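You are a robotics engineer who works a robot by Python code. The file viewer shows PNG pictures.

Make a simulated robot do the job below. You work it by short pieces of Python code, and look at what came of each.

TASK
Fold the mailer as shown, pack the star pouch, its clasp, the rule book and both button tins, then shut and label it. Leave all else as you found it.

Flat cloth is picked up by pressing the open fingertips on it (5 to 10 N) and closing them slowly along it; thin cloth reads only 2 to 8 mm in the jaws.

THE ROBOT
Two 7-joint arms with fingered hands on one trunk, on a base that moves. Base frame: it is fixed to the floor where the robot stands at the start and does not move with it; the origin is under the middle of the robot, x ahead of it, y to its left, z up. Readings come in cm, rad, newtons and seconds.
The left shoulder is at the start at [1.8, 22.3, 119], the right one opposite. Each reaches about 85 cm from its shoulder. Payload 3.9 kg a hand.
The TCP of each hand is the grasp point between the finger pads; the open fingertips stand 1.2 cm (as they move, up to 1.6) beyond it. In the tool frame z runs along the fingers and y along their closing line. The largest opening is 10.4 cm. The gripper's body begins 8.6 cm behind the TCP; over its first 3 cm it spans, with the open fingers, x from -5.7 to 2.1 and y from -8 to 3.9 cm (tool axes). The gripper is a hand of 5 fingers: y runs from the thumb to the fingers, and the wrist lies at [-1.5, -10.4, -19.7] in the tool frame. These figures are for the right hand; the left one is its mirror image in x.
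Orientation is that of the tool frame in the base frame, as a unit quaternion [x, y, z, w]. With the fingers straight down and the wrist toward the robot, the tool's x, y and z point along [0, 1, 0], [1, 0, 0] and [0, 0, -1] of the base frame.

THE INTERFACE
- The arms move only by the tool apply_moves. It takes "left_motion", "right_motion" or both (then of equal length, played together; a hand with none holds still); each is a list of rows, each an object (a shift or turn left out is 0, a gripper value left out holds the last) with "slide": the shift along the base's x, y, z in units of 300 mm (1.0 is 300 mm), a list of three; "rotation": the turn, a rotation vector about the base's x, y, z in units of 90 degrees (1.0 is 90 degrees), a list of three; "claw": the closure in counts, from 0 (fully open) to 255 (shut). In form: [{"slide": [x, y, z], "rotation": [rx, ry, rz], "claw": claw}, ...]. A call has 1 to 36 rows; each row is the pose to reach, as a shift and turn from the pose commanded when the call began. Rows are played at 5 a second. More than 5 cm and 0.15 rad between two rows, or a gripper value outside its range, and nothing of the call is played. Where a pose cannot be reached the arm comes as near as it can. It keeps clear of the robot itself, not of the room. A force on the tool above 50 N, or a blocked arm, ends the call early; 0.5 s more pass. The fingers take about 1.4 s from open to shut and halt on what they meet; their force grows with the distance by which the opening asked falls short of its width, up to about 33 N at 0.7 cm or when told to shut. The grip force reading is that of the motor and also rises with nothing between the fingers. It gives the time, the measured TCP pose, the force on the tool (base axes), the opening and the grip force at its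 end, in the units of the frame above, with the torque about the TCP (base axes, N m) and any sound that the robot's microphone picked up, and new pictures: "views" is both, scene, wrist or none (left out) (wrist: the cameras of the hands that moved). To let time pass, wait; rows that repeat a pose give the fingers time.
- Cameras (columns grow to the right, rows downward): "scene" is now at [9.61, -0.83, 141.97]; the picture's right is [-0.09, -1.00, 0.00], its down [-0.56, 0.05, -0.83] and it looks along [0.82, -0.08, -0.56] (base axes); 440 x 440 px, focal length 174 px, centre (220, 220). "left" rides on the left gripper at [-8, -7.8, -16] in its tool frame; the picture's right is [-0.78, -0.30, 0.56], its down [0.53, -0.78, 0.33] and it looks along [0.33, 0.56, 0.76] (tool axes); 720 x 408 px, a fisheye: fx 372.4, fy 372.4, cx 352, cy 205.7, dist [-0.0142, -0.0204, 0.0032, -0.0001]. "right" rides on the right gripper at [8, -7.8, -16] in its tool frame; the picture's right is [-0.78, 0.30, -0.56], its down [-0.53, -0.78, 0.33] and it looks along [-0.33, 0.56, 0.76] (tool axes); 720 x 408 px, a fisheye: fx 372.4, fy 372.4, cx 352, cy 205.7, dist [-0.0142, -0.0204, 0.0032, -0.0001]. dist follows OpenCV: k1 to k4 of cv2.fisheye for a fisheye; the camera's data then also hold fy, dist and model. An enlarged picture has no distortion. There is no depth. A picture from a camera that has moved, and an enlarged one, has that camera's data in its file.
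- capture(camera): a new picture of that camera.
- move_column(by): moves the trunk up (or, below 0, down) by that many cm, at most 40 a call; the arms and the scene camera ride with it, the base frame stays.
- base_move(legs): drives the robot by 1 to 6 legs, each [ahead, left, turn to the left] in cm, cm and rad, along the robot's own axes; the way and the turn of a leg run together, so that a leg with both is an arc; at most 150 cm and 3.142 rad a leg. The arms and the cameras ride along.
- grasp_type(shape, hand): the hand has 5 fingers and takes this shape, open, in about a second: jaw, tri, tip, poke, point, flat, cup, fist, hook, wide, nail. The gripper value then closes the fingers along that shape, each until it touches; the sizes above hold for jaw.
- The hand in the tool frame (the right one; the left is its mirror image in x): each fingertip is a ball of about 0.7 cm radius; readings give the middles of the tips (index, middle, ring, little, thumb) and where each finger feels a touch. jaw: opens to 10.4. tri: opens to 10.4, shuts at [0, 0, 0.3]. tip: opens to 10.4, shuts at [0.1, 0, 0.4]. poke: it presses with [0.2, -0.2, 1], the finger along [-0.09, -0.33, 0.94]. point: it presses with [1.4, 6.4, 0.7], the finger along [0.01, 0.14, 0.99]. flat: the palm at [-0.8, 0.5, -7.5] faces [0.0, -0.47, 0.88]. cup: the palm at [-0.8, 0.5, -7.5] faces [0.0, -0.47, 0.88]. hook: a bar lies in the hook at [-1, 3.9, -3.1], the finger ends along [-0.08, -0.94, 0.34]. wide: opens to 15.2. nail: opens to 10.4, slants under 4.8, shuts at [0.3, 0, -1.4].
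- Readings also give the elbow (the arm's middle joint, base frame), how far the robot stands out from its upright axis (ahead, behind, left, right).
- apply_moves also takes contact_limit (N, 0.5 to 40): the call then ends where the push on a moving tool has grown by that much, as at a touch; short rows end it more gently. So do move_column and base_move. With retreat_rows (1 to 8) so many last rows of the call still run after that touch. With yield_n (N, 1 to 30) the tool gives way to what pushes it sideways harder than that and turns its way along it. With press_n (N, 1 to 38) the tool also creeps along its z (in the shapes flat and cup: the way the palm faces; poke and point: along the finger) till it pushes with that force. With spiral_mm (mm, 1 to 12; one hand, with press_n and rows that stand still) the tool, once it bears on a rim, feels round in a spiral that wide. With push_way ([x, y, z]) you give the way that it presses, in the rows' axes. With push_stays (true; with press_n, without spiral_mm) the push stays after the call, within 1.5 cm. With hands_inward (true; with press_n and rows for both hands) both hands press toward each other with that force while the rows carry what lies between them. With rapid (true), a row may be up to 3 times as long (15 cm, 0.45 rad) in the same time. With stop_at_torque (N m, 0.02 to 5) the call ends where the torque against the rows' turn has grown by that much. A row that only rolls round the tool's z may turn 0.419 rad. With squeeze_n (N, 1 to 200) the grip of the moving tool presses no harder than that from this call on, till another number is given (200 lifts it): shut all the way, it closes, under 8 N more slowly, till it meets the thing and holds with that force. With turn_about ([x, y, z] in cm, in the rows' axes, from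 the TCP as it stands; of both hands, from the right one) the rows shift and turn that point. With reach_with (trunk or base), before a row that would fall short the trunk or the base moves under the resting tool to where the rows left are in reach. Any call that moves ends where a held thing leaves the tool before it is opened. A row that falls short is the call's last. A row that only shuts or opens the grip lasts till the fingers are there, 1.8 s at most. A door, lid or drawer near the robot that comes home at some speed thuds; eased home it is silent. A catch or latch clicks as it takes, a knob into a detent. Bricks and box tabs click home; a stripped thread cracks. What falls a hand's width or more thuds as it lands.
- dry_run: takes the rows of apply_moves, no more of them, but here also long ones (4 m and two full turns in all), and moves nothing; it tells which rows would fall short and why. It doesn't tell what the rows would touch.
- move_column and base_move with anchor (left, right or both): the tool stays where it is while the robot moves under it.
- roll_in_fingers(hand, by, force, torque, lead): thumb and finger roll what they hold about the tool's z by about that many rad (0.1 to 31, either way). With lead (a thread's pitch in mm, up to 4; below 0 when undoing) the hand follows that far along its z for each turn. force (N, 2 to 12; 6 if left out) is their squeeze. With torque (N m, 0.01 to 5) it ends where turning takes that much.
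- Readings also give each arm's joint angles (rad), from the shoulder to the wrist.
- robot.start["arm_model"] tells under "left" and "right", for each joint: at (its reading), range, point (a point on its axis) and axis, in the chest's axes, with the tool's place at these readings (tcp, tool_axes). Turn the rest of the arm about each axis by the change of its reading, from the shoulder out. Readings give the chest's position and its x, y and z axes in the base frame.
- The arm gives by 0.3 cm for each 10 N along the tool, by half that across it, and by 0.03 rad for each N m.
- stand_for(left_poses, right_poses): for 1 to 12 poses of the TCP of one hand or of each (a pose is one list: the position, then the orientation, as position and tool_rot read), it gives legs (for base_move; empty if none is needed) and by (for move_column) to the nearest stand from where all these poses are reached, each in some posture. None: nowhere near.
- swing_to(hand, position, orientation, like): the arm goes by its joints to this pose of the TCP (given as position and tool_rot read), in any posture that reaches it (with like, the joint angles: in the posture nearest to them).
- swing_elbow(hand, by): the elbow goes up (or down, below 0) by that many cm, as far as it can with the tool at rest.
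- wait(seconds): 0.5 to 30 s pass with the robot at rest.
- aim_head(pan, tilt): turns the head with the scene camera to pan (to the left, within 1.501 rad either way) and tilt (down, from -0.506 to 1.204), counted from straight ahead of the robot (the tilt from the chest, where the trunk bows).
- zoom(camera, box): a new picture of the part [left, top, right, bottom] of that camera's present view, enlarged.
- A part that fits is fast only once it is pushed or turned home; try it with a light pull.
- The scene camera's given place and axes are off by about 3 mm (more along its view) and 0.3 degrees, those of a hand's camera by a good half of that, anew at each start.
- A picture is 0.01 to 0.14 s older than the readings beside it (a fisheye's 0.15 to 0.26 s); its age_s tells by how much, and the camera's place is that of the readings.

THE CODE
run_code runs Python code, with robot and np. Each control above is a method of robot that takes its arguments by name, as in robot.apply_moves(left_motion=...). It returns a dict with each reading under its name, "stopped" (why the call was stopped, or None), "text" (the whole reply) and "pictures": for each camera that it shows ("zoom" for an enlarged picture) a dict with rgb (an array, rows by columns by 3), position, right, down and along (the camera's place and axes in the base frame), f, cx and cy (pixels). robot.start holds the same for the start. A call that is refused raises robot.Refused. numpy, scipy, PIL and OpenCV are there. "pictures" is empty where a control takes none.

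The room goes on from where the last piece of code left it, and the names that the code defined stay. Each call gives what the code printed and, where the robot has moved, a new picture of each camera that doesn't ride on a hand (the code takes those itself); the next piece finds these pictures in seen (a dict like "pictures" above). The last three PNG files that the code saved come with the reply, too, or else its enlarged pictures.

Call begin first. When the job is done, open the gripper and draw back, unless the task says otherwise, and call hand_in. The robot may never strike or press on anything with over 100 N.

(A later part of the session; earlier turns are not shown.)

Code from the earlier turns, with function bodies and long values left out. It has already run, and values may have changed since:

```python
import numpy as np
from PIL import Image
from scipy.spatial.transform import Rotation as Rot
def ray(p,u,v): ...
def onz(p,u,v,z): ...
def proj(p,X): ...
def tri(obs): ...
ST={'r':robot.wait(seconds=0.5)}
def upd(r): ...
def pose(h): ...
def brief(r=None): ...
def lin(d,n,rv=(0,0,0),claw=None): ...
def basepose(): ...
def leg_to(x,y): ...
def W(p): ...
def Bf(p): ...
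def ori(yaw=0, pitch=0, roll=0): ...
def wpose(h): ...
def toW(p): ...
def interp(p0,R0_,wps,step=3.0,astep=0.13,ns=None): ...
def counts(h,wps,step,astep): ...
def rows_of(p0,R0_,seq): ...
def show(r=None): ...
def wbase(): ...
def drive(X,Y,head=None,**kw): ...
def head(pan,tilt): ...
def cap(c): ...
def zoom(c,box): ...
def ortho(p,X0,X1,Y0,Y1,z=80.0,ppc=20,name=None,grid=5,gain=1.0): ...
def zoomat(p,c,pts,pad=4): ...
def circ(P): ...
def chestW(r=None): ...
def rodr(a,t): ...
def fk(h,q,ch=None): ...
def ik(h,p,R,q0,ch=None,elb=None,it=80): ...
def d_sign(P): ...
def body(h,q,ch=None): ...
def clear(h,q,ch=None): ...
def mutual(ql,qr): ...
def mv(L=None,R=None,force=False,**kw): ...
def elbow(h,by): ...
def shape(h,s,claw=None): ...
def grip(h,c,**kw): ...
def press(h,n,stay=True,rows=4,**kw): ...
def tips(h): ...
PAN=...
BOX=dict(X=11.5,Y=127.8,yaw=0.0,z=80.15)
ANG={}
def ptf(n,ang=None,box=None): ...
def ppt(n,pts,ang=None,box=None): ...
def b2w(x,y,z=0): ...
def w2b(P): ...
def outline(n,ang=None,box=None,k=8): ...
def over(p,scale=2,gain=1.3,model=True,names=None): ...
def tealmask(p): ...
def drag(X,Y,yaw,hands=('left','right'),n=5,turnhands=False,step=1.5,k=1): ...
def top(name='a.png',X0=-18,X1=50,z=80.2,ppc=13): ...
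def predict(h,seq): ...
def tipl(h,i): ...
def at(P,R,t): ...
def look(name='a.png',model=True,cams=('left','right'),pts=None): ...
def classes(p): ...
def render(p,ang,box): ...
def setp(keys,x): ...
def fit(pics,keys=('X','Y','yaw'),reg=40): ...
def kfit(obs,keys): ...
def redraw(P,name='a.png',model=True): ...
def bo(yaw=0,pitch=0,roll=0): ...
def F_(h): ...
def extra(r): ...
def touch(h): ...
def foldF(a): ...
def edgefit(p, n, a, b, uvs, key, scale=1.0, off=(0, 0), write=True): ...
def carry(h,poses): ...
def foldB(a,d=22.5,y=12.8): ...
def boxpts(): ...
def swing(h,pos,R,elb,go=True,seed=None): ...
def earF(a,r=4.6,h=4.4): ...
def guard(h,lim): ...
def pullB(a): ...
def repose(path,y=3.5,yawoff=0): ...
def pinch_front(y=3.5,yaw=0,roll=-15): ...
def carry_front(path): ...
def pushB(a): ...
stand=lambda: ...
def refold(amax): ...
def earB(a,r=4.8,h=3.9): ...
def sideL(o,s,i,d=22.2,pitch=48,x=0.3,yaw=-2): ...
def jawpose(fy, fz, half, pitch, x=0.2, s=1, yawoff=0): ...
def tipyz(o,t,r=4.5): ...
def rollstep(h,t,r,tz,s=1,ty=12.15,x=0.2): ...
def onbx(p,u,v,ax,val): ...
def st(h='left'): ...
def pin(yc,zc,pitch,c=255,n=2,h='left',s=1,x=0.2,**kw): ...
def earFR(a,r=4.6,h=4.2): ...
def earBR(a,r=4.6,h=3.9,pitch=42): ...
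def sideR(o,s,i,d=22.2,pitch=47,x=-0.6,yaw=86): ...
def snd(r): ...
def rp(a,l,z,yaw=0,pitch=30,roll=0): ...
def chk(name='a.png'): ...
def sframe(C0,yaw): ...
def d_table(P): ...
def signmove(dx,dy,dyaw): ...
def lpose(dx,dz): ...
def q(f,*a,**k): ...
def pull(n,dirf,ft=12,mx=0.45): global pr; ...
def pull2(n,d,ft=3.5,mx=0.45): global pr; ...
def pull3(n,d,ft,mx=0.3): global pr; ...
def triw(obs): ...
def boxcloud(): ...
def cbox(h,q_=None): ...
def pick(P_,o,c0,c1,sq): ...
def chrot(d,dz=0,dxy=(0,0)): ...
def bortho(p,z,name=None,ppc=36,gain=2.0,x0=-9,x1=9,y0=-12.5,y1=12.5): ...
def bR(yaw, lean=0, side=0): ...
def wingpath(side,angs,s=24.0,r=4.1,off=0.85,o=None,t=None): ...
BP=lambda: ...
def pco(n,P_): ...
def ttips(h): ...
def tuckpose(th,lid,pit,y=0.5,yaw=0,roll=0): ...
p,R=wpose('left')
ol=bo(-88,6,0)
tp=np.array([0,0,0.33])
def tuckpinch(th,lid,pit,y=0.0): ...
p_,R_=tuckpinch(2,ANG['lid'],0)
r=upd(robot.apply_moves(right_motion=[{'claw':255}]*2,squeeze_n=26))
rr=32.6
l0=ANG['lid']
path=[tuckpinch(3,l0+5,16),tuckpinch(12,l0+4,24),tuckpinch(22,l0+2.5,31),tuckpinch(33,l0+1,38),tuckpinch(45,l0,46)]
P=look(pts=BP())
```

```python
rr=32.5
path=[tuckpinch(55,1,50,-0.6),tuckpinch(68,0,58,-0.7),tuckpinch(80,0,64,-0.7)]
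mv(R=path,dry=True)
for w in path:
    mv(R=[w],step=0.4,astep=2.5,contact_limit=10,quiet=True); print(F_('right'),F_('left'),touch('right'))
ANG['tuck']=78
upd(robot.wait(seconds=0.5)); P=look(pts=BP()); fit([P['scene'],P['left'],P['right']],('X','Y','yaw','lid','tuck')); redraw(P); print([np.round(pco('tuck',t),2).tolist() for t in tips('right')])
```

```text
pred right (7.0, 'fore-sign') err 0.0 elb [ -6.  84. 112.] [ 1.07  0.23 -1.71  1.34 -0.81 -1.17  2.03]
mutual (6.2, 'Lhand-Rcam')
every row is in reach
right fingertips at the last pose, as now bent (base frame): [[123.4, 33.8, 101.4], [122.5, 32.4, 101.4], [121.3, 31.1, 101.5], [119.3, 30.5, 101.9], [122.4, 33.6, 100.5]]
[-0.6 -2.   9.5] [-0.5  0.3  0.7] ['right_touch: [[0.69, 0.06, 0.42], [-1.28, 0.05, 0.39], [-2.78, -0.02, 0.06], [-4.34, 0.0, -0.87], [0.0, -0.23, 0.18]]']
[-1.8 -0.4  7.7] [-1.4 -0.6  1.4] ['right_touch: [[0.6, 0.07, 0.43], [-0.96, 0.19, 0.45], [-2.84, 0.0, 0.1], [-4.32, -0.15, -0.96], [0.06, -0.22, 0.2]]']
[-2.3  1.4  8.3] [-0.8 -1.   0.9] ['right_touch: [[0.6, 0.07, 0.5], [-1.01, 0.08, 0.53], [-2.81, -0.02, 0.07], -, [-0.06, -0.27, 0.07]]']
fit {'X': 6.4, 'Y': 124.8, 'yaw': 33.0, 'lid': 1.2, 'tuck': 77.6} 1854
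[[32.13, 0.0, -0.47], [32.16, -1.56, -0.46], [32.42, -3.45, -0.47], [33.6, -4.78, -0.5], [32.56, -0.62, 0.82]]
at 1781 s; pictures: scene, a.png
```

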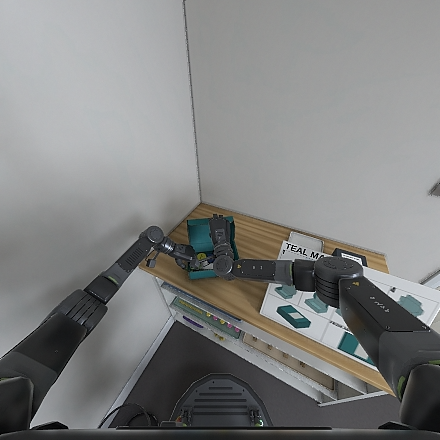

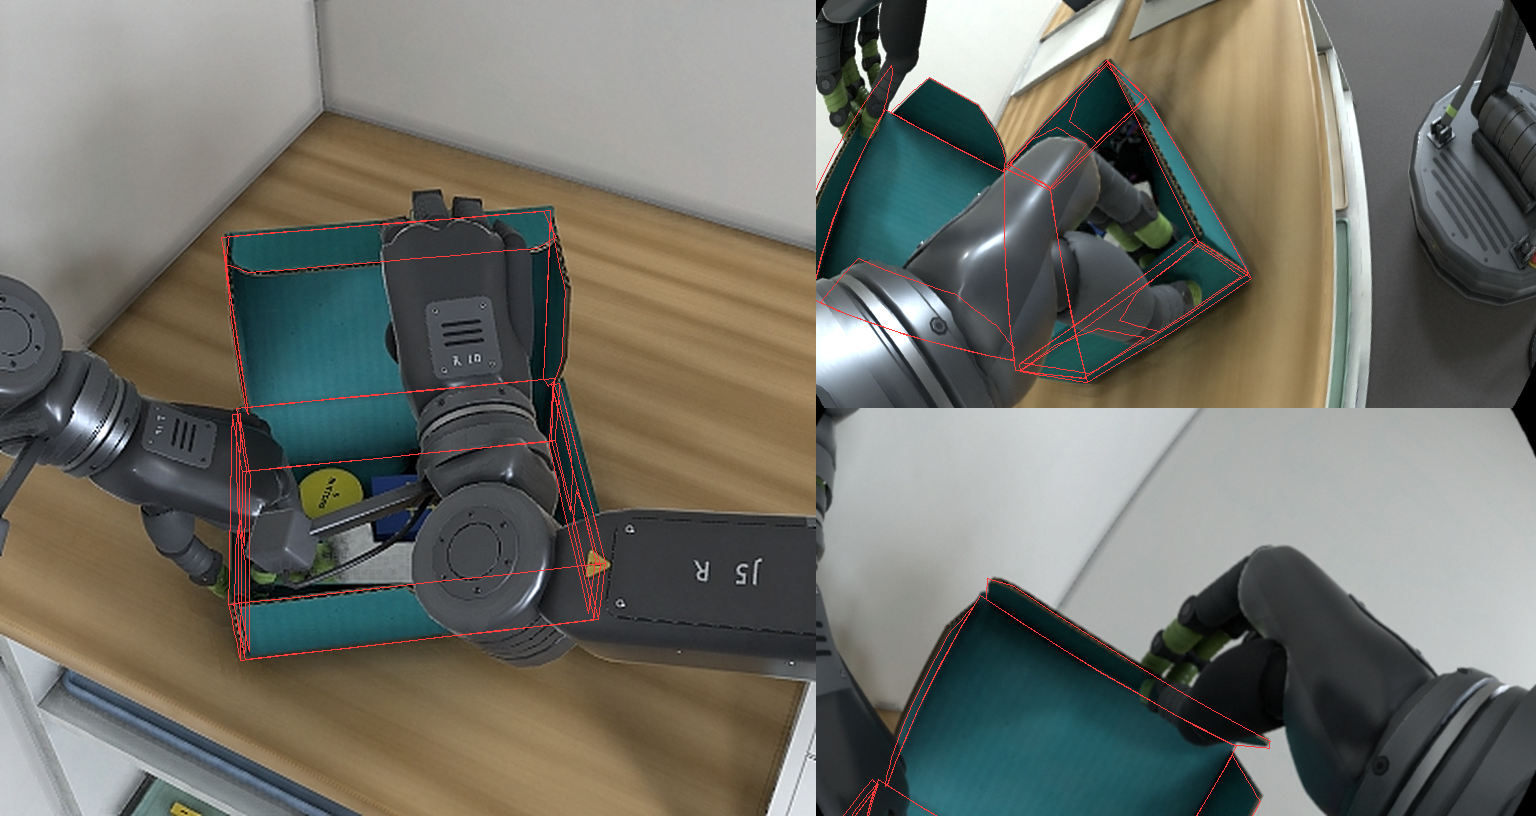

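```python
def tuckpress(th,lid,pit,c,r=32.2,off=0.72,y=-0.7):
    p_,R_=at(ppt('tuck',[r,y,-off],dict(ANG,tuck=th,lid=lid)),bo(2,pit,0),np.array([0,5.93-0.0203*c,0.4])); return (p_,R_,c)
path=[tuckpress(84,0,62,215),tuckpress(96,0,58,200),tuckpress(108,0,56,200),tuckpress(120,0,54,200)]
mv(R=path,dry=True)
for w in path:
    mv(R=[w],step=0.4,astep=2.5,quiet=True); print(F_('right'),F_('left'),touch('right'))
ANG['tuck']=118
upd(robot.wait(seconds=0.5)); P=look(pts=BP()); fit([P['scene'],P['left'],P['right']],('X','Y','yaw','lid','tuck')); redraw(P); print([np.round(pco('tuck',t),2).tolist() for t in tips('right')])
```

```text
pred right (7.1, 'fore-sign') err 0.0 elb [ -6.  84. 112.] [ 1.07  0.24 -1.71  1.37 -0.64 -1.12  1.95]
mutual (6.4, 'Lhand-Rcam')
every row is in reach
right fingertips at the last pose, as now bent (base frame): [[122.6, 33.7, 97.8], [121.7, 32.4, 97.8], [120.4, 31.2, 98.0], [118.7, 30.7, 98.5], [121.5, 33.8, 96.9]]
[-1.9  1.2  3.2] [-0.3 -0.9  0.1] ['right_touch: [[0.66, 1.13, 0.53], [-1.2, 1.09, 0.64], [-2.8, 0.88, 0.12], -, -]']
[-0.6 -0.3  5.1] [-0.2 -1.  -0.2] ['right_touch: [[0.61, 1.43, 0.62], [-1.25, 1.56, 0.78], [-2.72, 1.36, 0.45], -, -]']
[-1.4 -1.1  5.3] [ 2.2  0.6 -0.5] ['right_touch: [[0.53, 1.33, 0.8], [-1.58, 1.69, 1.21], -, -, -]']
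[-1.  -0.5  7.1] [ 2.6  0.4 -0.6] ['right_touch: [-, [-1.45, 1.84, 1.27], -, -, -]']
fit {'X': 6.4, 'Y': 124.7, 'yaw': 33.0, 'lid': 1.6, 'tuck': 123.4} 1173
[[31.76, -0.39, -0.92], [31.84, -1.97, -0.8], [31.81, -3.72, -1.24], [32.02, -5.17, -2.36], [35.2, -0.95, 0.58]]
at 1785 s; pictures: scene, a.png
```

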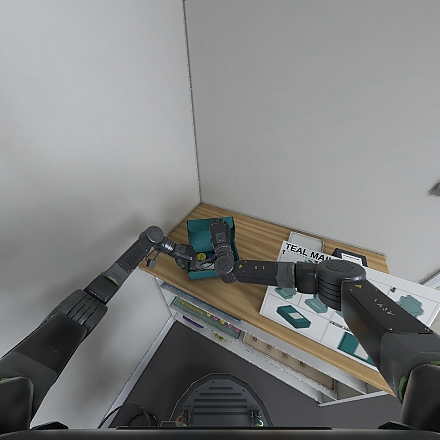

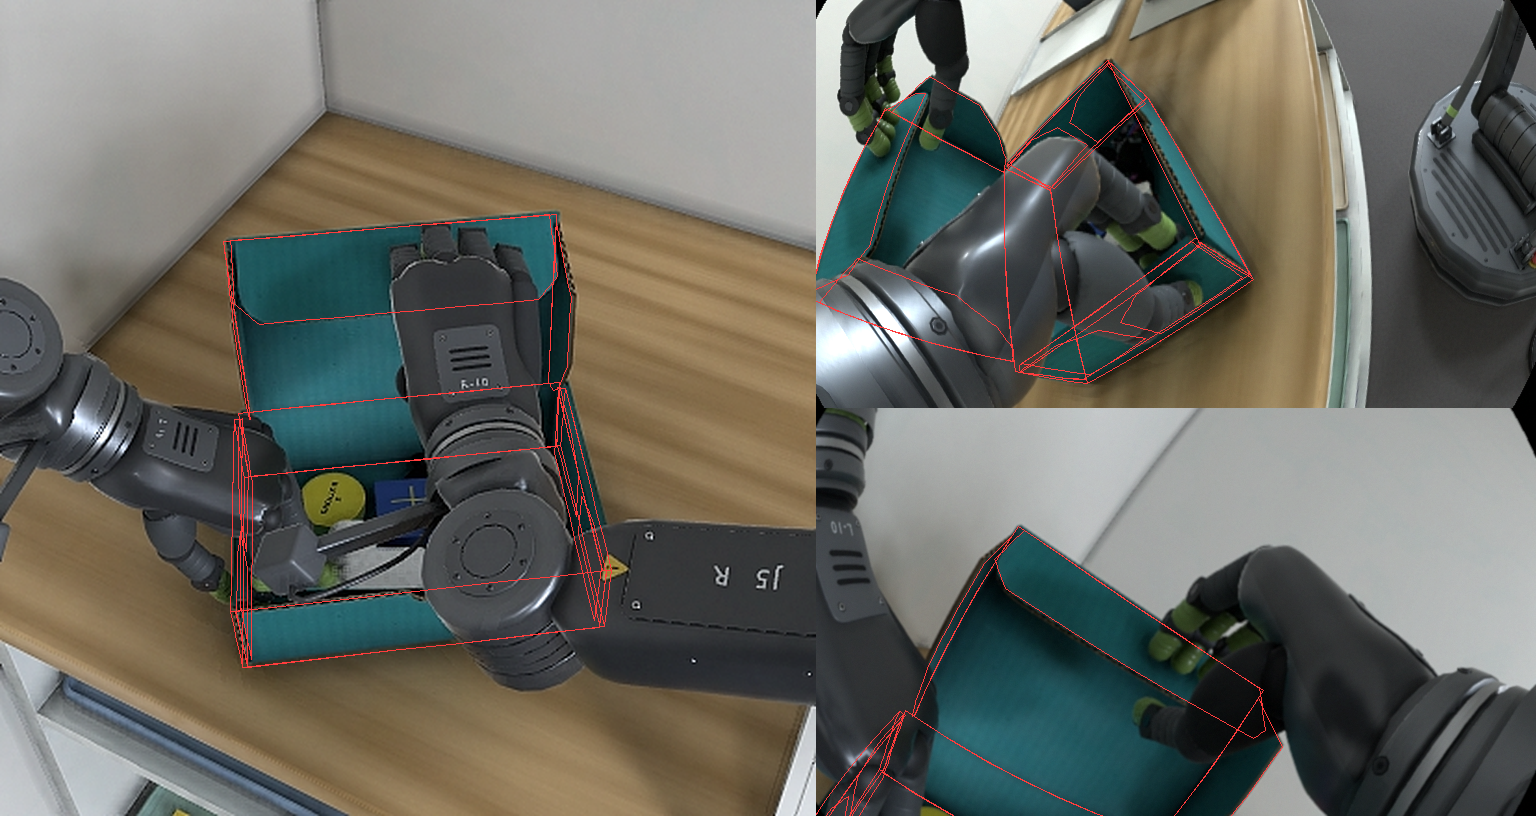

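```python
mv(R=[tuckpress(105,1,56,200),tuckpress(88,1,58,190),tuckpress(72,1,58,170,r=32.6,off=0.9)],step=0.6,astep=2.5,quiet=True); print(touch('right'))
p,R=wpose('right'); bx=Rot.from_euler('z',BOX['yaw'],degrees=True)
mv(R=[(p+bx.apply([-4,0,0.5]),R),(p+bx.apply([-5,-6,8]),bo(5,40,5))],step=1.2,quiet=True); show()
ANG['tuck']=84
upd(robot.wait(seconds=0.5)); P=look(pts=BP()); fit([P['scene'],P['left'],P['right']],('X','Y','yaw','lid','tuck','wL','wR')); redraw(P)
```

```text
[]
L [ -3.7  131.03  84.69] ypr [-63.   6.  -0.] F [-0.7 -0.5 -0.6] gap 0.05 g 13.6 elb [-38. 137. 107.]
R [  8.87 118.19 108.89] ypr [38. 40.  5.] F [-0.5 -0.  -1. ] gap 3.55 g 0.1 elb [ -2.  73. 121.]
fit {'X': 6.5, 'Y': 124.7, 'yaw': 33.9, 'lid': -0.1, 'tuck': 88.6, 'wL': 94.3, 'wR': 89.9} 904
at 1791 s; pictures: scene, a.png
```

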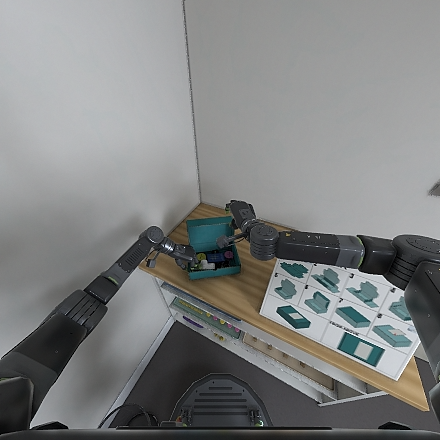

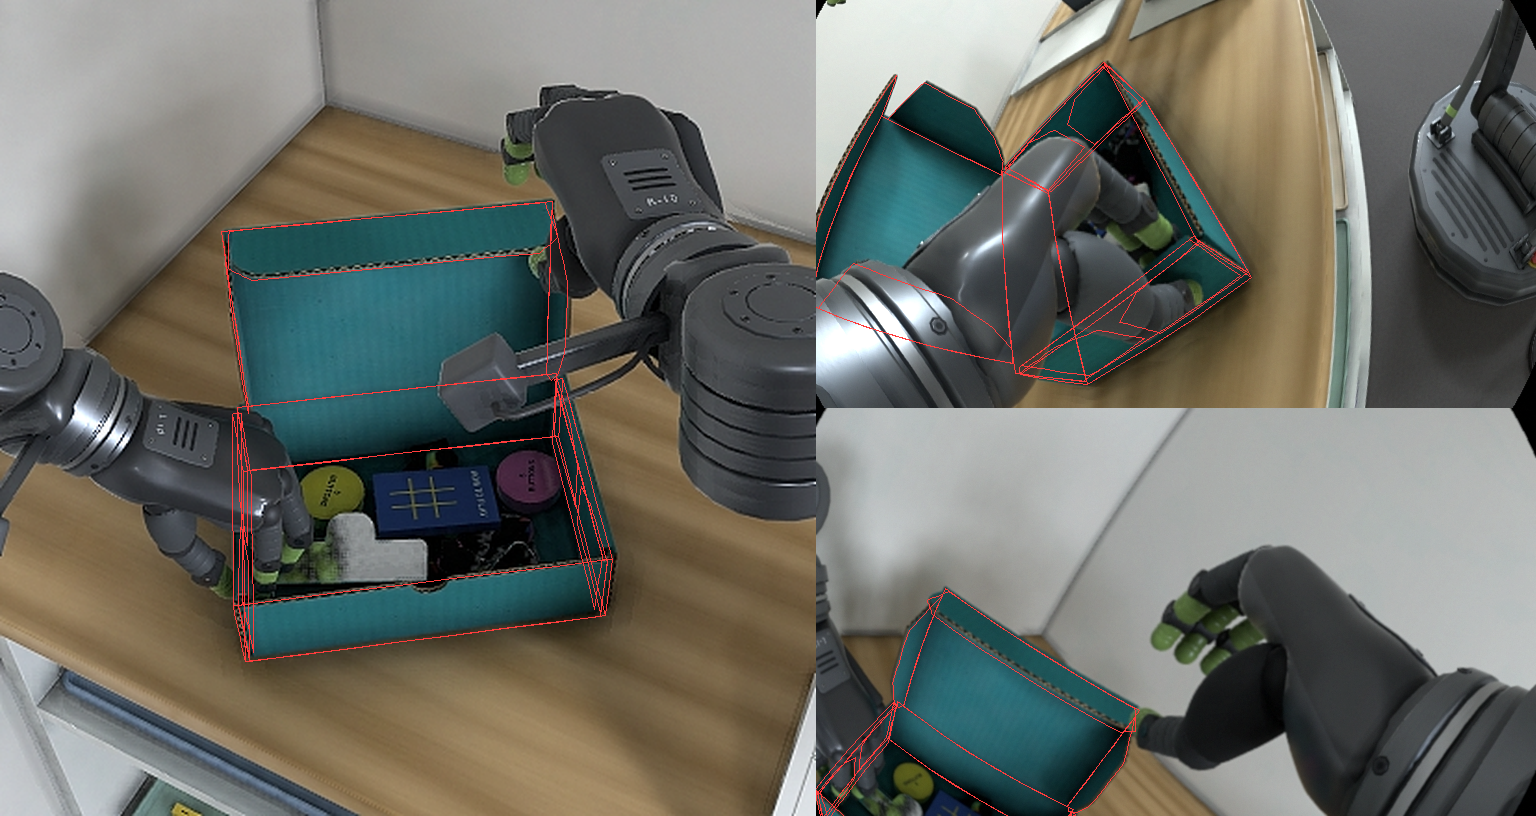

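```python
p,R=wpose('right'); mv(R=[(p+[2,0,3],bo(0,25,0))],step=2,quiet=True)
mv(L=carry('left',[(7.0,123.0,27)]),step=0.5,astep=2,quiet=True); BOX.update(X=7.0,Y=123.0,yaw=27)
grip('left',160); p,R=wpose('left')
mv(L=[(p+[0,0,5],R),(b2w(-6,19,14),bo(-55,15,0))],step=1.2,quiet=True)
upd(robot.wait(seconds=0.5)); P=look(pts=BP()); fit([P['scene'],P['left'],P['right']],('X','Y','yaw','B','lid','tuck')); redraw(P); show()
```

```text
left gap 3.96 g 0.1
fit {'X': 7.3, 'Y': 123.5, 'yaw': 29.0, 'B': 85.4, 'lid': 0.1, 'tuck': 88.2} 316
L [ -6.99 137.31  94.26] ypr [-28.  15.   0.] F [-0.5 -1.2  0.7] gap 4.0 g 0.1 elb [-50. 142. 106.]
R [ 10.67 118.33 111.88] ypr [34. 25.  0.] F [-0.2 -0.2 -0.7] gap 3.55 g 0.1 elb [ -1.  77. 127.]
at 1799 s; pictures: scene, a.png
```

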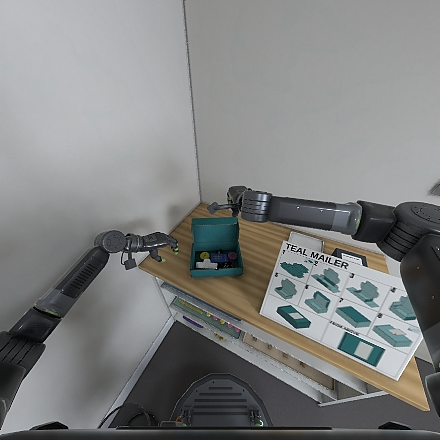

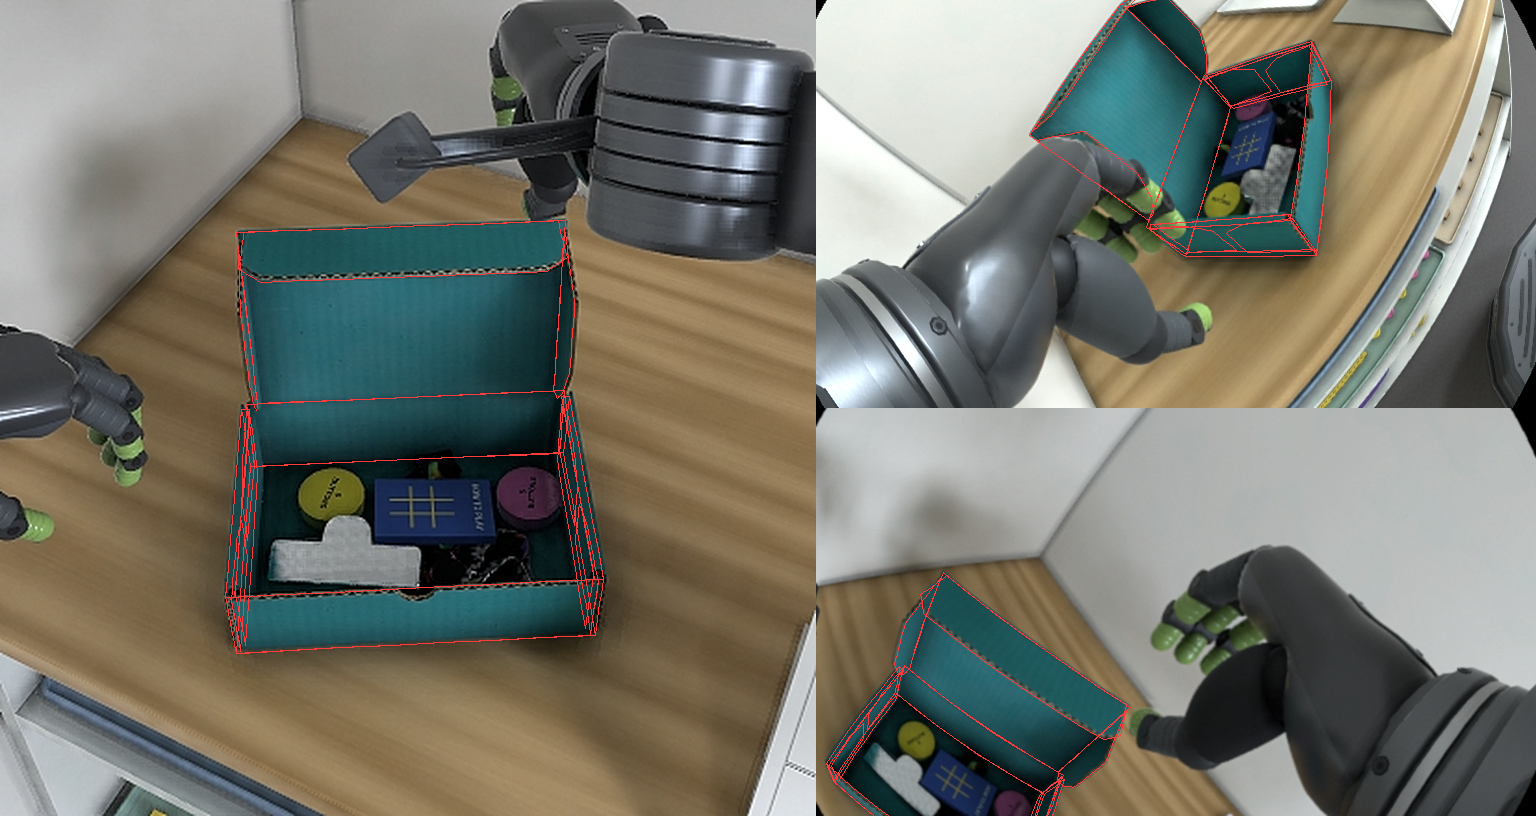

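```python
def lidpose(lid,c=20,pit=6,s=10.3,off=0.85,y=0.0):
    p_,R_=at(ppt('lid',[13.53+s,y,-off],dict(ANG,lid=lid)),bo(1,pit,0),np.array([0,5.93-0.0203*c,0.35])); return (p_,R_,c)
w=lidpose(-4,pit=2)
mv(R=[(w[0]+[0,0,8],w[1],20),w]+[lidpose(a) for a in (20,45,70,90)],dry=True)
mv(R=[(w[0]+[0,0,9],w[1],20)],step=2,quiet=True)
mv(R=[w],step=1,contact_limit=3,quiet=True); print(touch('right'))
mv(R=[lidpose(a,pit=2+a/10) for a in (2,10,20,28)],step=0.5,contact_limit=5,quiet=True); print(touch('right'),F_('right'))
ANG['lid']=28
upd(robot.wait(seconds=0.5)); P=look(pts=BP()); fit([P['scene'],P['left'],P['right']],('X','Y','yaw','lid'))
```

```text
pred right (8.7, 'upper-sign') err 0.0 elb [ -4.  84. 116.] [ 1.23  0.26 -1.82  1.55  0.42 -1.16  1.62]
mutual (10.7, 'Lhand-Rcam')
every row is in reach
right fingertips at the last pose, as now bent (base frame): [[114.7, 39.2, 87.6], [113.6, 37.8, 87.6], [112.5, 36.5, 88.0], [111.6, 35.5, 89.3], [110.5, 41.8, 87.1]]
['right_touch: [[0.94, 3.09, -4.18], -, -, -, -]']
['right_touch: [[0.91, 3.21, -4.52], -, -, -, -]'] [ 0.1 -0.3  1.2]
fit {'X': 3.2, 'Y': 121.3, 'yaw': 28.9, 'lid': 10.2} 1305
at 1809 s; pictures: scene, a.png
```

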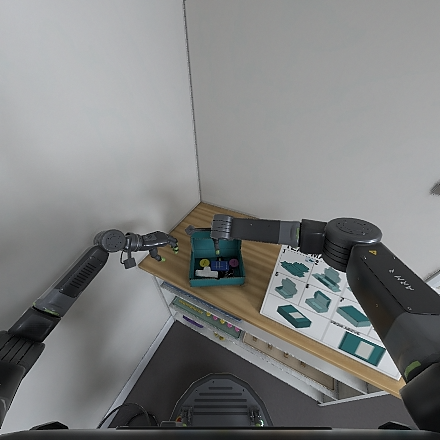

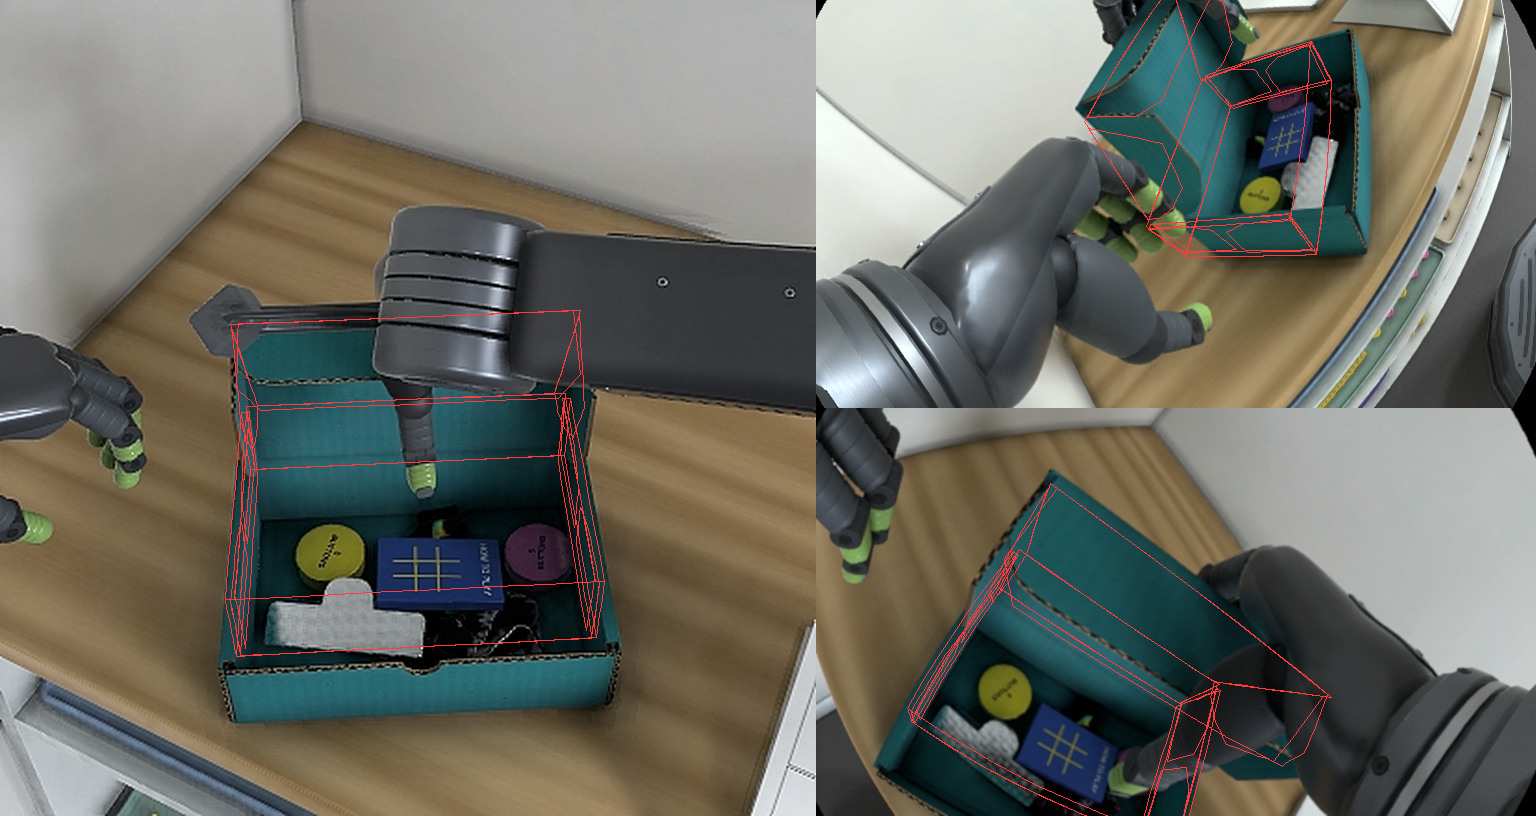

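```python
grip('left',235)
ol=bo(-12,52,0); tf=np.array([-0.6,1.15,0.4])
w1=at(b2w(-10.5,0.3,3.9),ol,tf); w2=at(b2w(-8.3,0.3,3.9),ol,tf)
mv(L=[(b2w(-14,14,12),bo(-35,35,0)),(b2w(-13,4,7),ol),w1],dry=True)
mv(L=[(b2w(-14,14,12),bo(-35,35,0)),(b2w(-13,4,7),ol),w1],step=2,quiet=True); print(clear('left',ST['r']['left_joint angles']))
mv(L=[w2],step=0.6,quiet=True); print(touch('left'),[np.round(w2b(t),1).tolist() for t in tips('left')])
p,R=wpose('left'); bx=Rot.from_euler('z',BOX['yaw'],degrees=True)
mv(L=[(p+bx.apply([3.5,0,0]),R)],step=0.5,contact_limit=5,quiet=True); print(touch('left'),F_('left'),touch('right'),F_('right'))
BOX['X']+=3.06; BOX['Y']+=1.7; ANG['lid']=26
upd(robot.wait(seconds=0.5)); P=look(pts=BP()); fit([P['scene'],P['left'],P['right']],('X','Y','yaw','lid')); redraw(P)
```

```text
left gap 0.78 g 0.0
pred left (5.2, 'hand-table') err 0.0 elb [-57. 107.  96.] [-0.32 -0.21 -0.25  1.59  0.13  0.24 -0.4 ]
mutual (17.3, 'Lhand-Rhand')
every row is in reach
left fingertips at the last pose, as now bent (base frame): [[107.4, 45.7, 84.1], [108.7, 46.8, 84.0], [109.9, 47.9, 84.4], [110.6, 49.5, 85.3], [107.0, 47.3, 82.3]]
(5.3, 'hand-table')
['left_touch: [-, [1.32, 2.97, 0.05], -, -, -]'] [[-8.4, 0.4, 3.8], [-8.1, 2.1, 3.7], [-7.9, 3.7, 4.1], [-8.4, 5.4, 5.0], [-9.7, 1.3, 2.1]]
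['left_touch: [-, [1.36, 3.01, -0.05], -, -, -]'] [-1.1 -1.1 -1.2] ['right_touch: [[0.84, 3.25, -4.3], -, -, -, -]'] [1.2 0.1 0.8]
fit {'X': 7.1, 'Y': 123.5, 'yaw': 27.5, 'lid': 24.7} 5044
at 1821 s; pictures: scene, a.png
```

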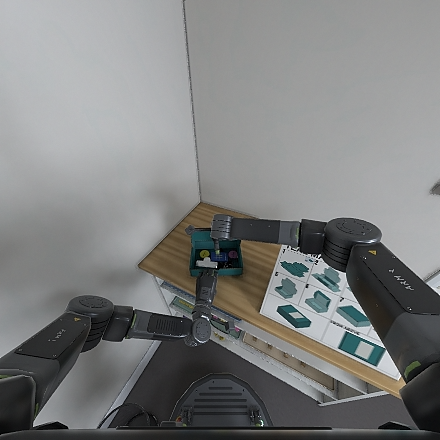

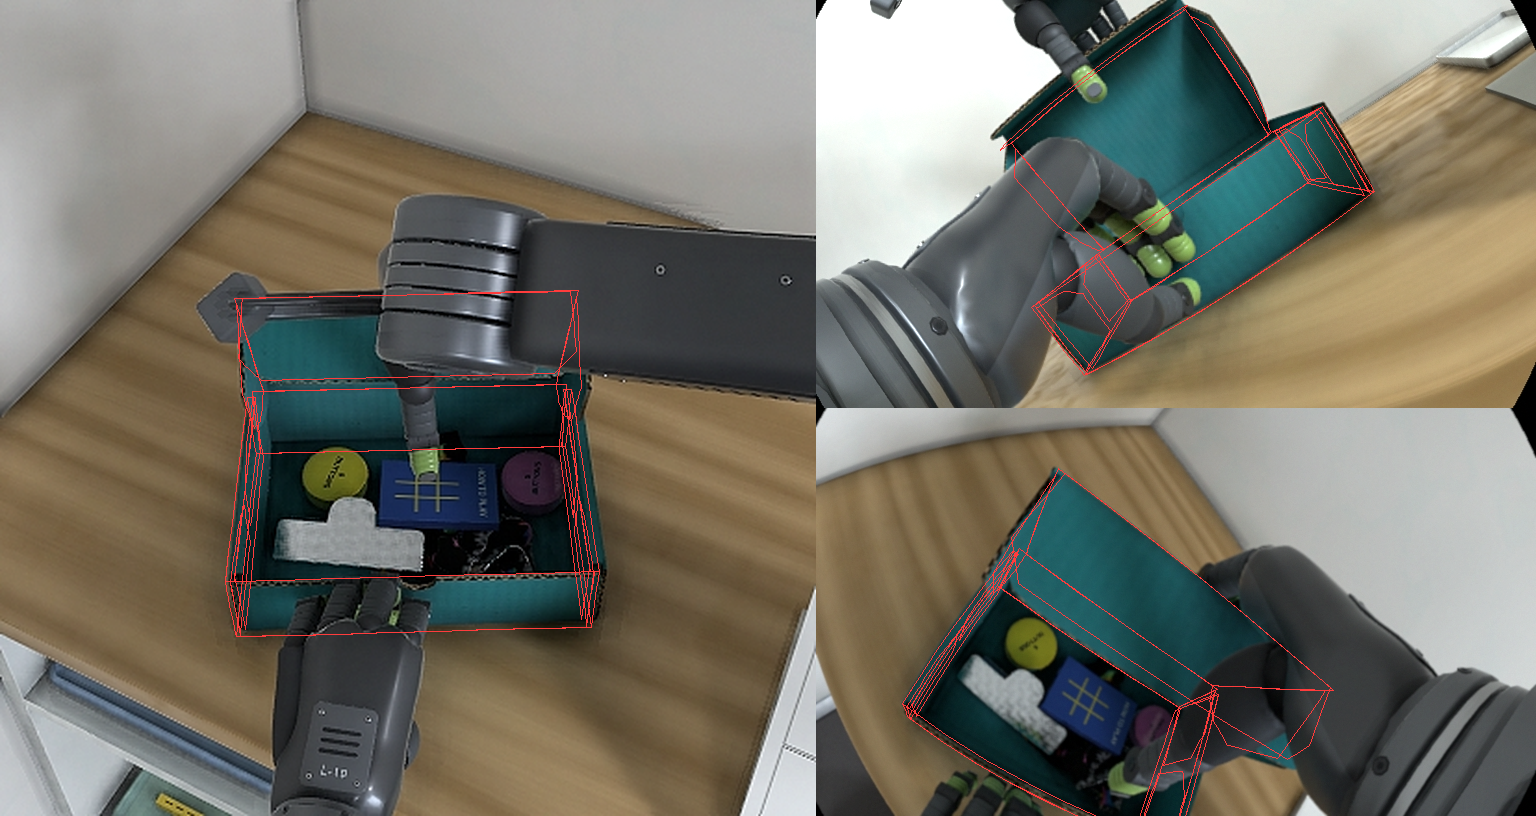

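```python
ANG['B']=89; ANG['tuck']=75
fit([P['scene'],P['left'],P['right']],('X','Y','yaw','B','lid','tuck')); fit([P['scene'],P['left'],P['right']],('B','lid','tuck','wL','wR')); redraw(P)
```

```text
fit {'X': 7.4, 'Y': 123.6, 'yaw': 27.9, 'B': 88.0, 'lid': 22.1, 'tuck': 74.5} 2632
fit {'B': 89.7, 'lid': 19.9, 'tuck': 75.9, 'wL': 92.3, 'wR': 80.6} 2275
at 1821 s; pictures: a.png
```

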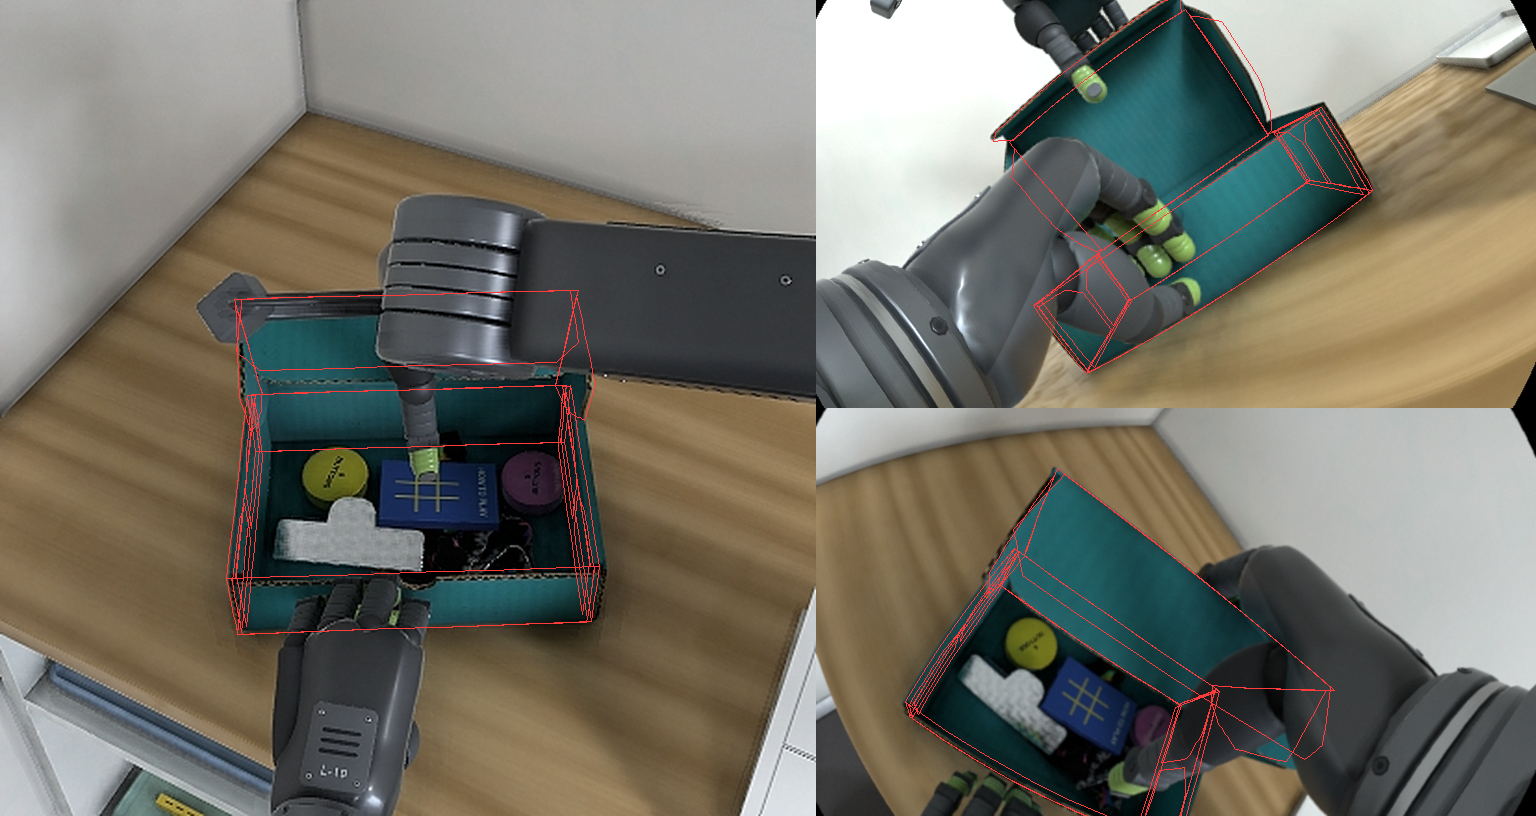

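```python
S=cap('scene'); Pl=cap('left'); Pr=cap('right')
Z1=zoomat(S,'scene',[b2w(-2,6,6),b2w(8,14,6),b2w(-2,10,17)]); Z2=zoomat(S,'scene',[b2w(-2,-6,6),b2w(8,-14,6),b2w(-2,-10,17)])
Z3=zoomat(Pl,'left',[b2w(8,-10,6),b2w(-3,-10,19),b2w(-7,-11,6),b2w(4,-10,20)]); Z4=zoomat(Pr,'right',[b2w(8,11,6),b2w(-3,10,19),b2w(-7,11,6),b2w(4,10,20)])
I=Image.new('RGB',(1400,1400))
for i,Z in enumerate((Z1,Z2,Z3,Z4)):
    im=over(Z,1,1.6,False); s=700/max(im.size); I.paste(im.resize((int(im.size[0]*s),int(im.size[1]*s)),Image.LANCZOS),(700*(i%2),700*(i//2)))
I.save('a.png')
```

```text
at 1821 s; pictures: a.png
```

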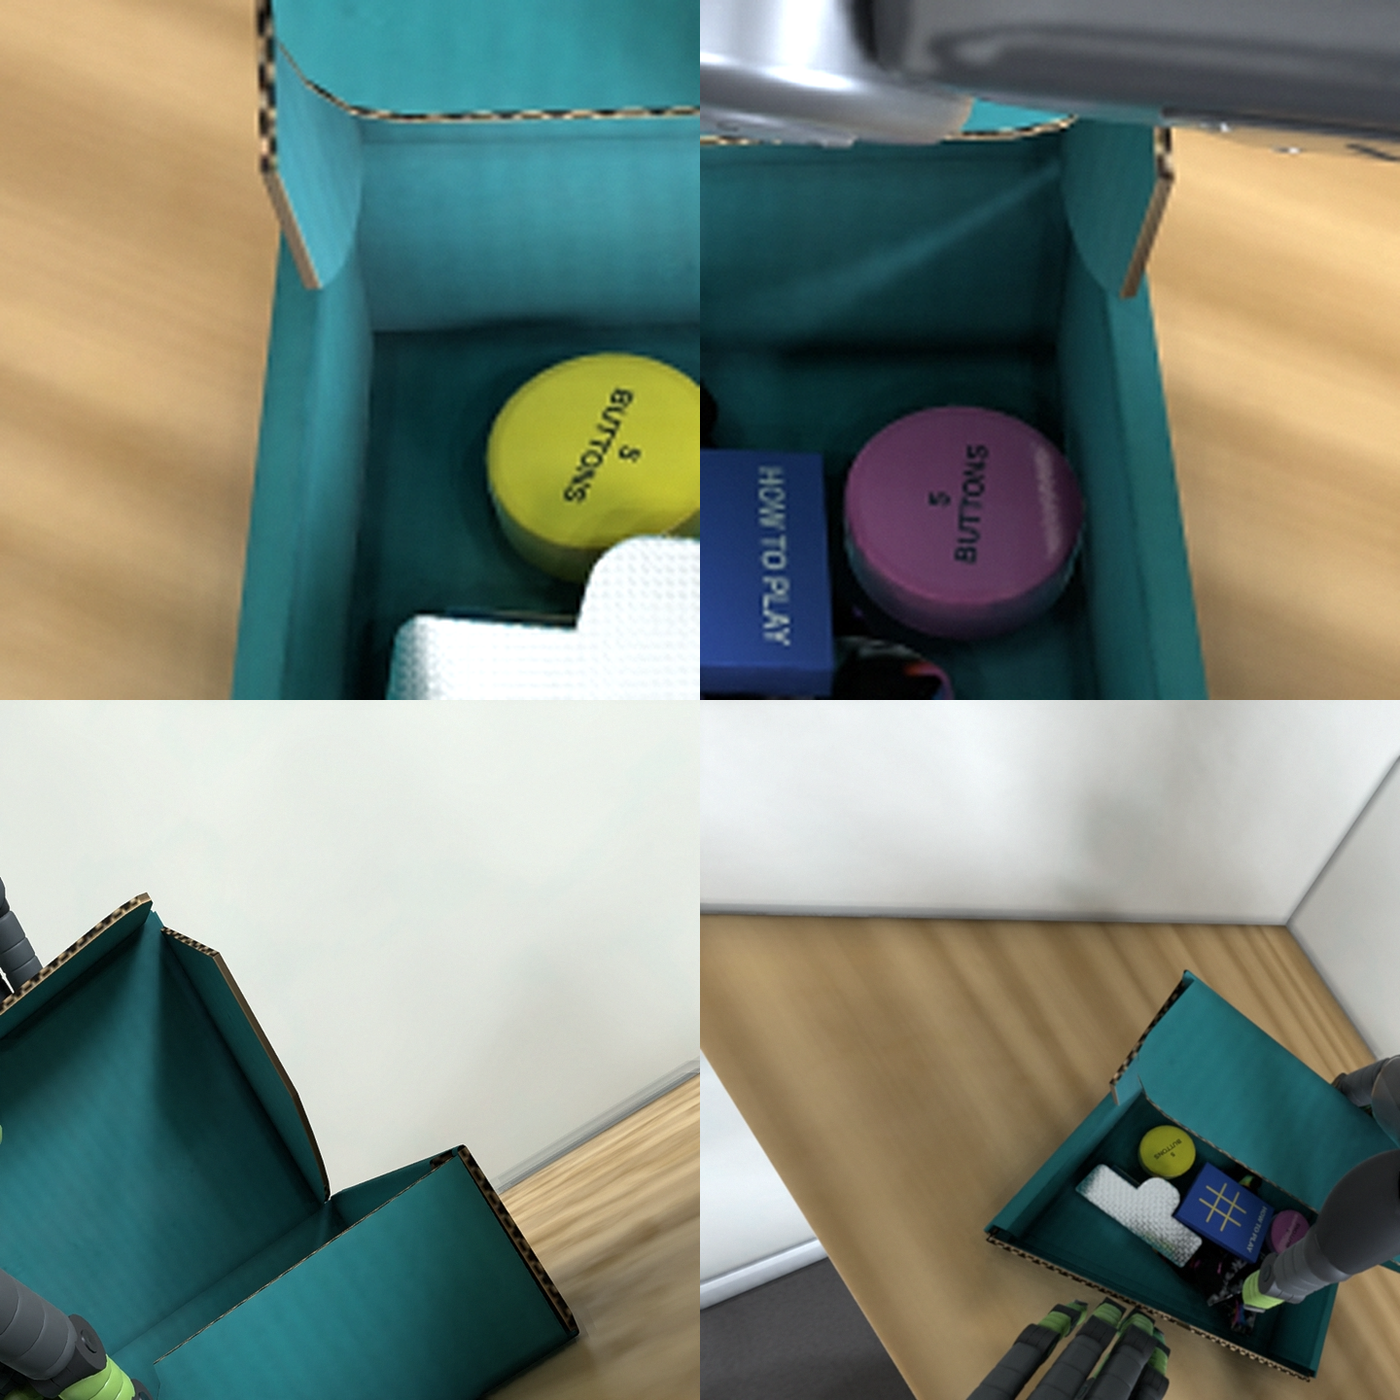

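```python
k=440/700
def px(Z,u,v): 
    s=max(Z['rgb'].shape[:2])/700; return ray(Z,u*s,v*s)
def atz(Z,u,v,z):
    c_,d_=px(Z,u,v); t=(z+BOX['z']-c_[2])/d_[2]; return np.round(w2b(c_+t*d_),2)
for n,Z,sg,pts in (('wL',Z1,1,((268,172),(312,288))),('wR',Z2,-1,((465,178),(428,295)))):
    for s_,uv in zip((25.48,19.83),pts):
        m=w2b(ppt(n,[s_,sg*15.4],dict(ANG,**{n:90}))); print(n,np.round(m,2),atz(Z,*uv,m[2]))
print('wall L inner/outer',atz(Z1,285,600,6.15),atz(Z1,243,600,6.15),'R',atz(Z2,452,600,6.15),atz(Z2,492,600,6.15))
print('tri R A',np.round(w2b(triw([px(Z2,465,178),px(Z3,218,254)])),2),'B',np.round(w2b(triw([px(Z2,428,295),px(Z3,296,392)])),2))
print('tri L A',np.round(w2b(triw([px(Z1,268,172),px(Z4,413,383)])),2))
```

```text
wL [-1.41 10.25 15.62] [-1.53  9.84 15.62]
wL [ 0.49 10.25 10.3 ] [ 0.61  9.83 10.3 ]
wR [ -1.41 -10.25  15.62] [ -1.62 -10.69  15.62]
wR [  0.49 -10.25  10.3 ] [  0.53 -10.74  10.3 ]
wall L inner/outer [-2.83 10.44  6.15] [-2.8  11.16  6.15] R [ -2.85 -11.05   6.15] [ -2.87 -11.74   6.15]
tri R A [ -2.2  -10.5   16.28] B [ -0.18 -10.54  11.14]
tri L A [-2.21  9.83 16.38]
at 1821 s; pictures: none, as the robot has not moved
```

```python
BOX['X']+=0.14; BOX['Y']-=0.27; ANG.update(B=89.5,wR=89,wL=92,tuck=78)
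print(np.round(pco('lid',tips('right')[0]),2))
for a in (28,36,44):
    mv(R=[lidpose(a,pit=5)],step=0.5,contact_limit=6,quiet=True); print(a,touch('right'),F_('right'),F_('left'))
ANG['lid']=45
upd(robot.wait(seconds=0.5)); P=look(pts=BP()); fit([P['scene'],P['left'],P['right']],('X','Y','yaw','lid','tuck')); redraw(P); print([np.round(pco('lid',t),2).tolist() for t in tips('right')[:2]],np.round(pco('tuck',tips('right')[4]),2))
```

```text
[23.71  1.06 -0.63]
28 ['right_touch: [[0.89, 3.45, -3.86], [-1.07, 4.96, 0.51], -, -, -]'] [0.8 1.5 1.4] [-0.3 -0.8 -0.8]
36 ['right_touch: [-, [-1.08, 5.19, 0.52], -, -, -]'] [2.6 0.9 1.8] [-1.9 -1.9  0.1]
44 ['right_touch: [[0.62, 4.93, 0.76], [-1.02, 4.77, 0.83], -, -, -]'] [1.4 1.  0.8] [-2.5 -1.6  0.6]
fit {'X': 7.5, 'Y': 123.1, 'yaw': 24.4, 'lid': 42.9, 'tuck': 57.8} 2023
[[23.85, 0.72, -0.45], [23.83, -1.0, -0.53]] [36.51 -0.81  2.11]
at 1825 s; pictures: scene, a.png
```

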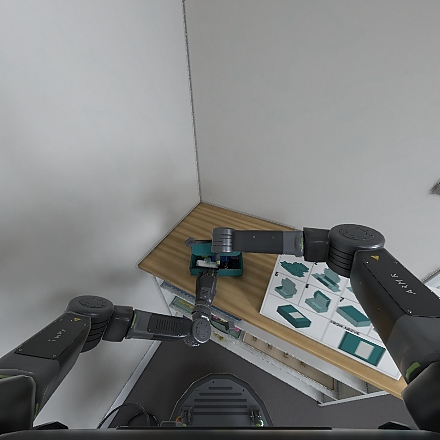

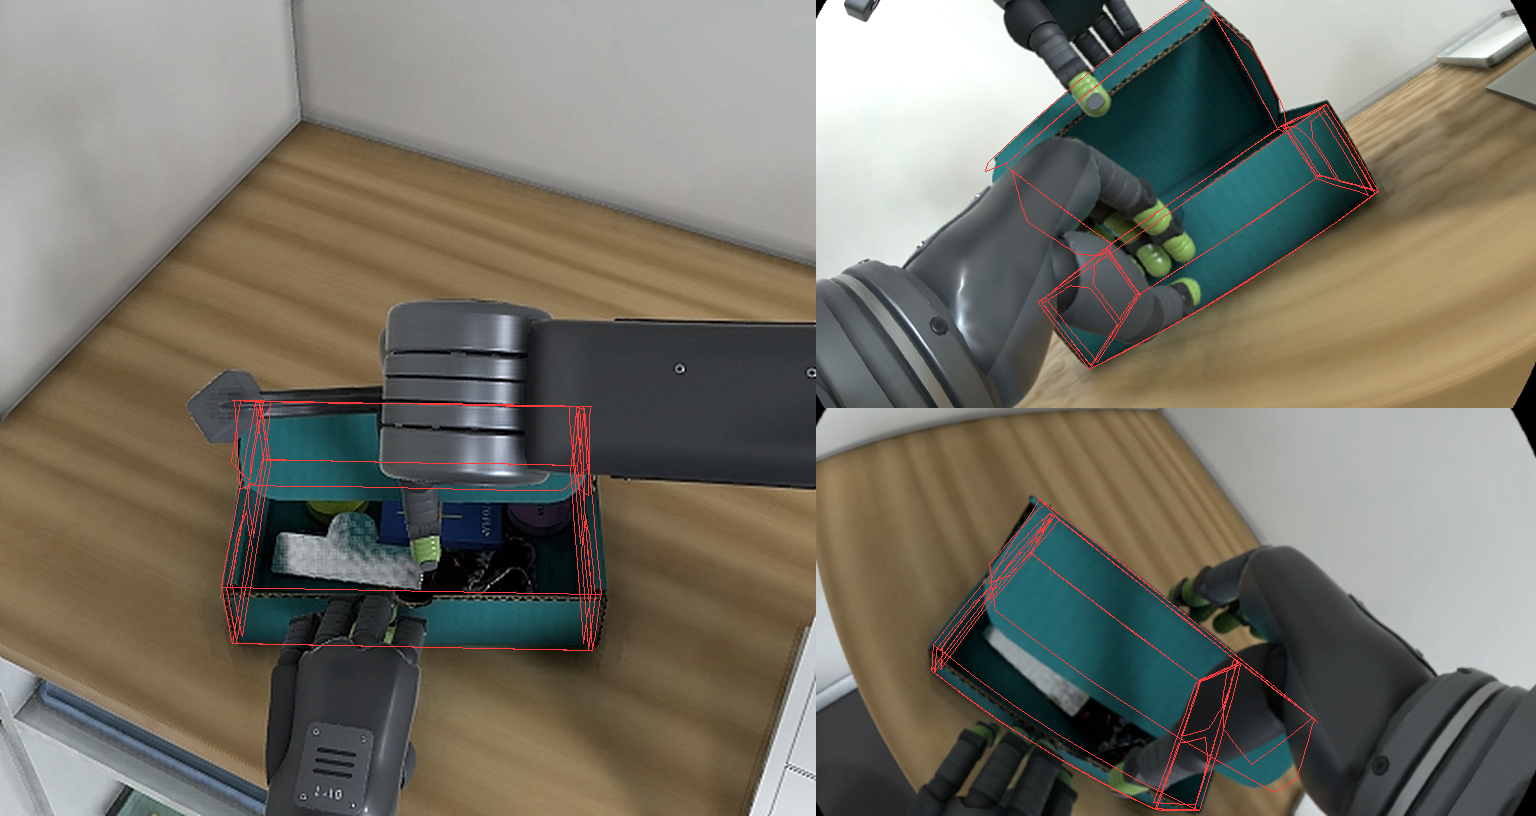

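```python
print(PAN['F'])
ANG.update(tuck=82,lid=45); BOX.update(X=7.2,Y=123.1,yaw=25.3)
I=Image.new('RGB',(1440,1632)); I.paste(over(P['left'],2,1.5,True),(0,0)); I.paste(over(P['right'],2,1.7,True),(0,816)); I.save('a.png'); over(P['scene'],3,1.4,True).save('b.png')
```

```text
('base', (-7.43, 0), (0, 1), [(-7.43, -11.0), (-7.43, 11.0), (-13.48, 11.0), (-13.48, -11.0)])
at 1825 s; pictures: a.png, b.png
```

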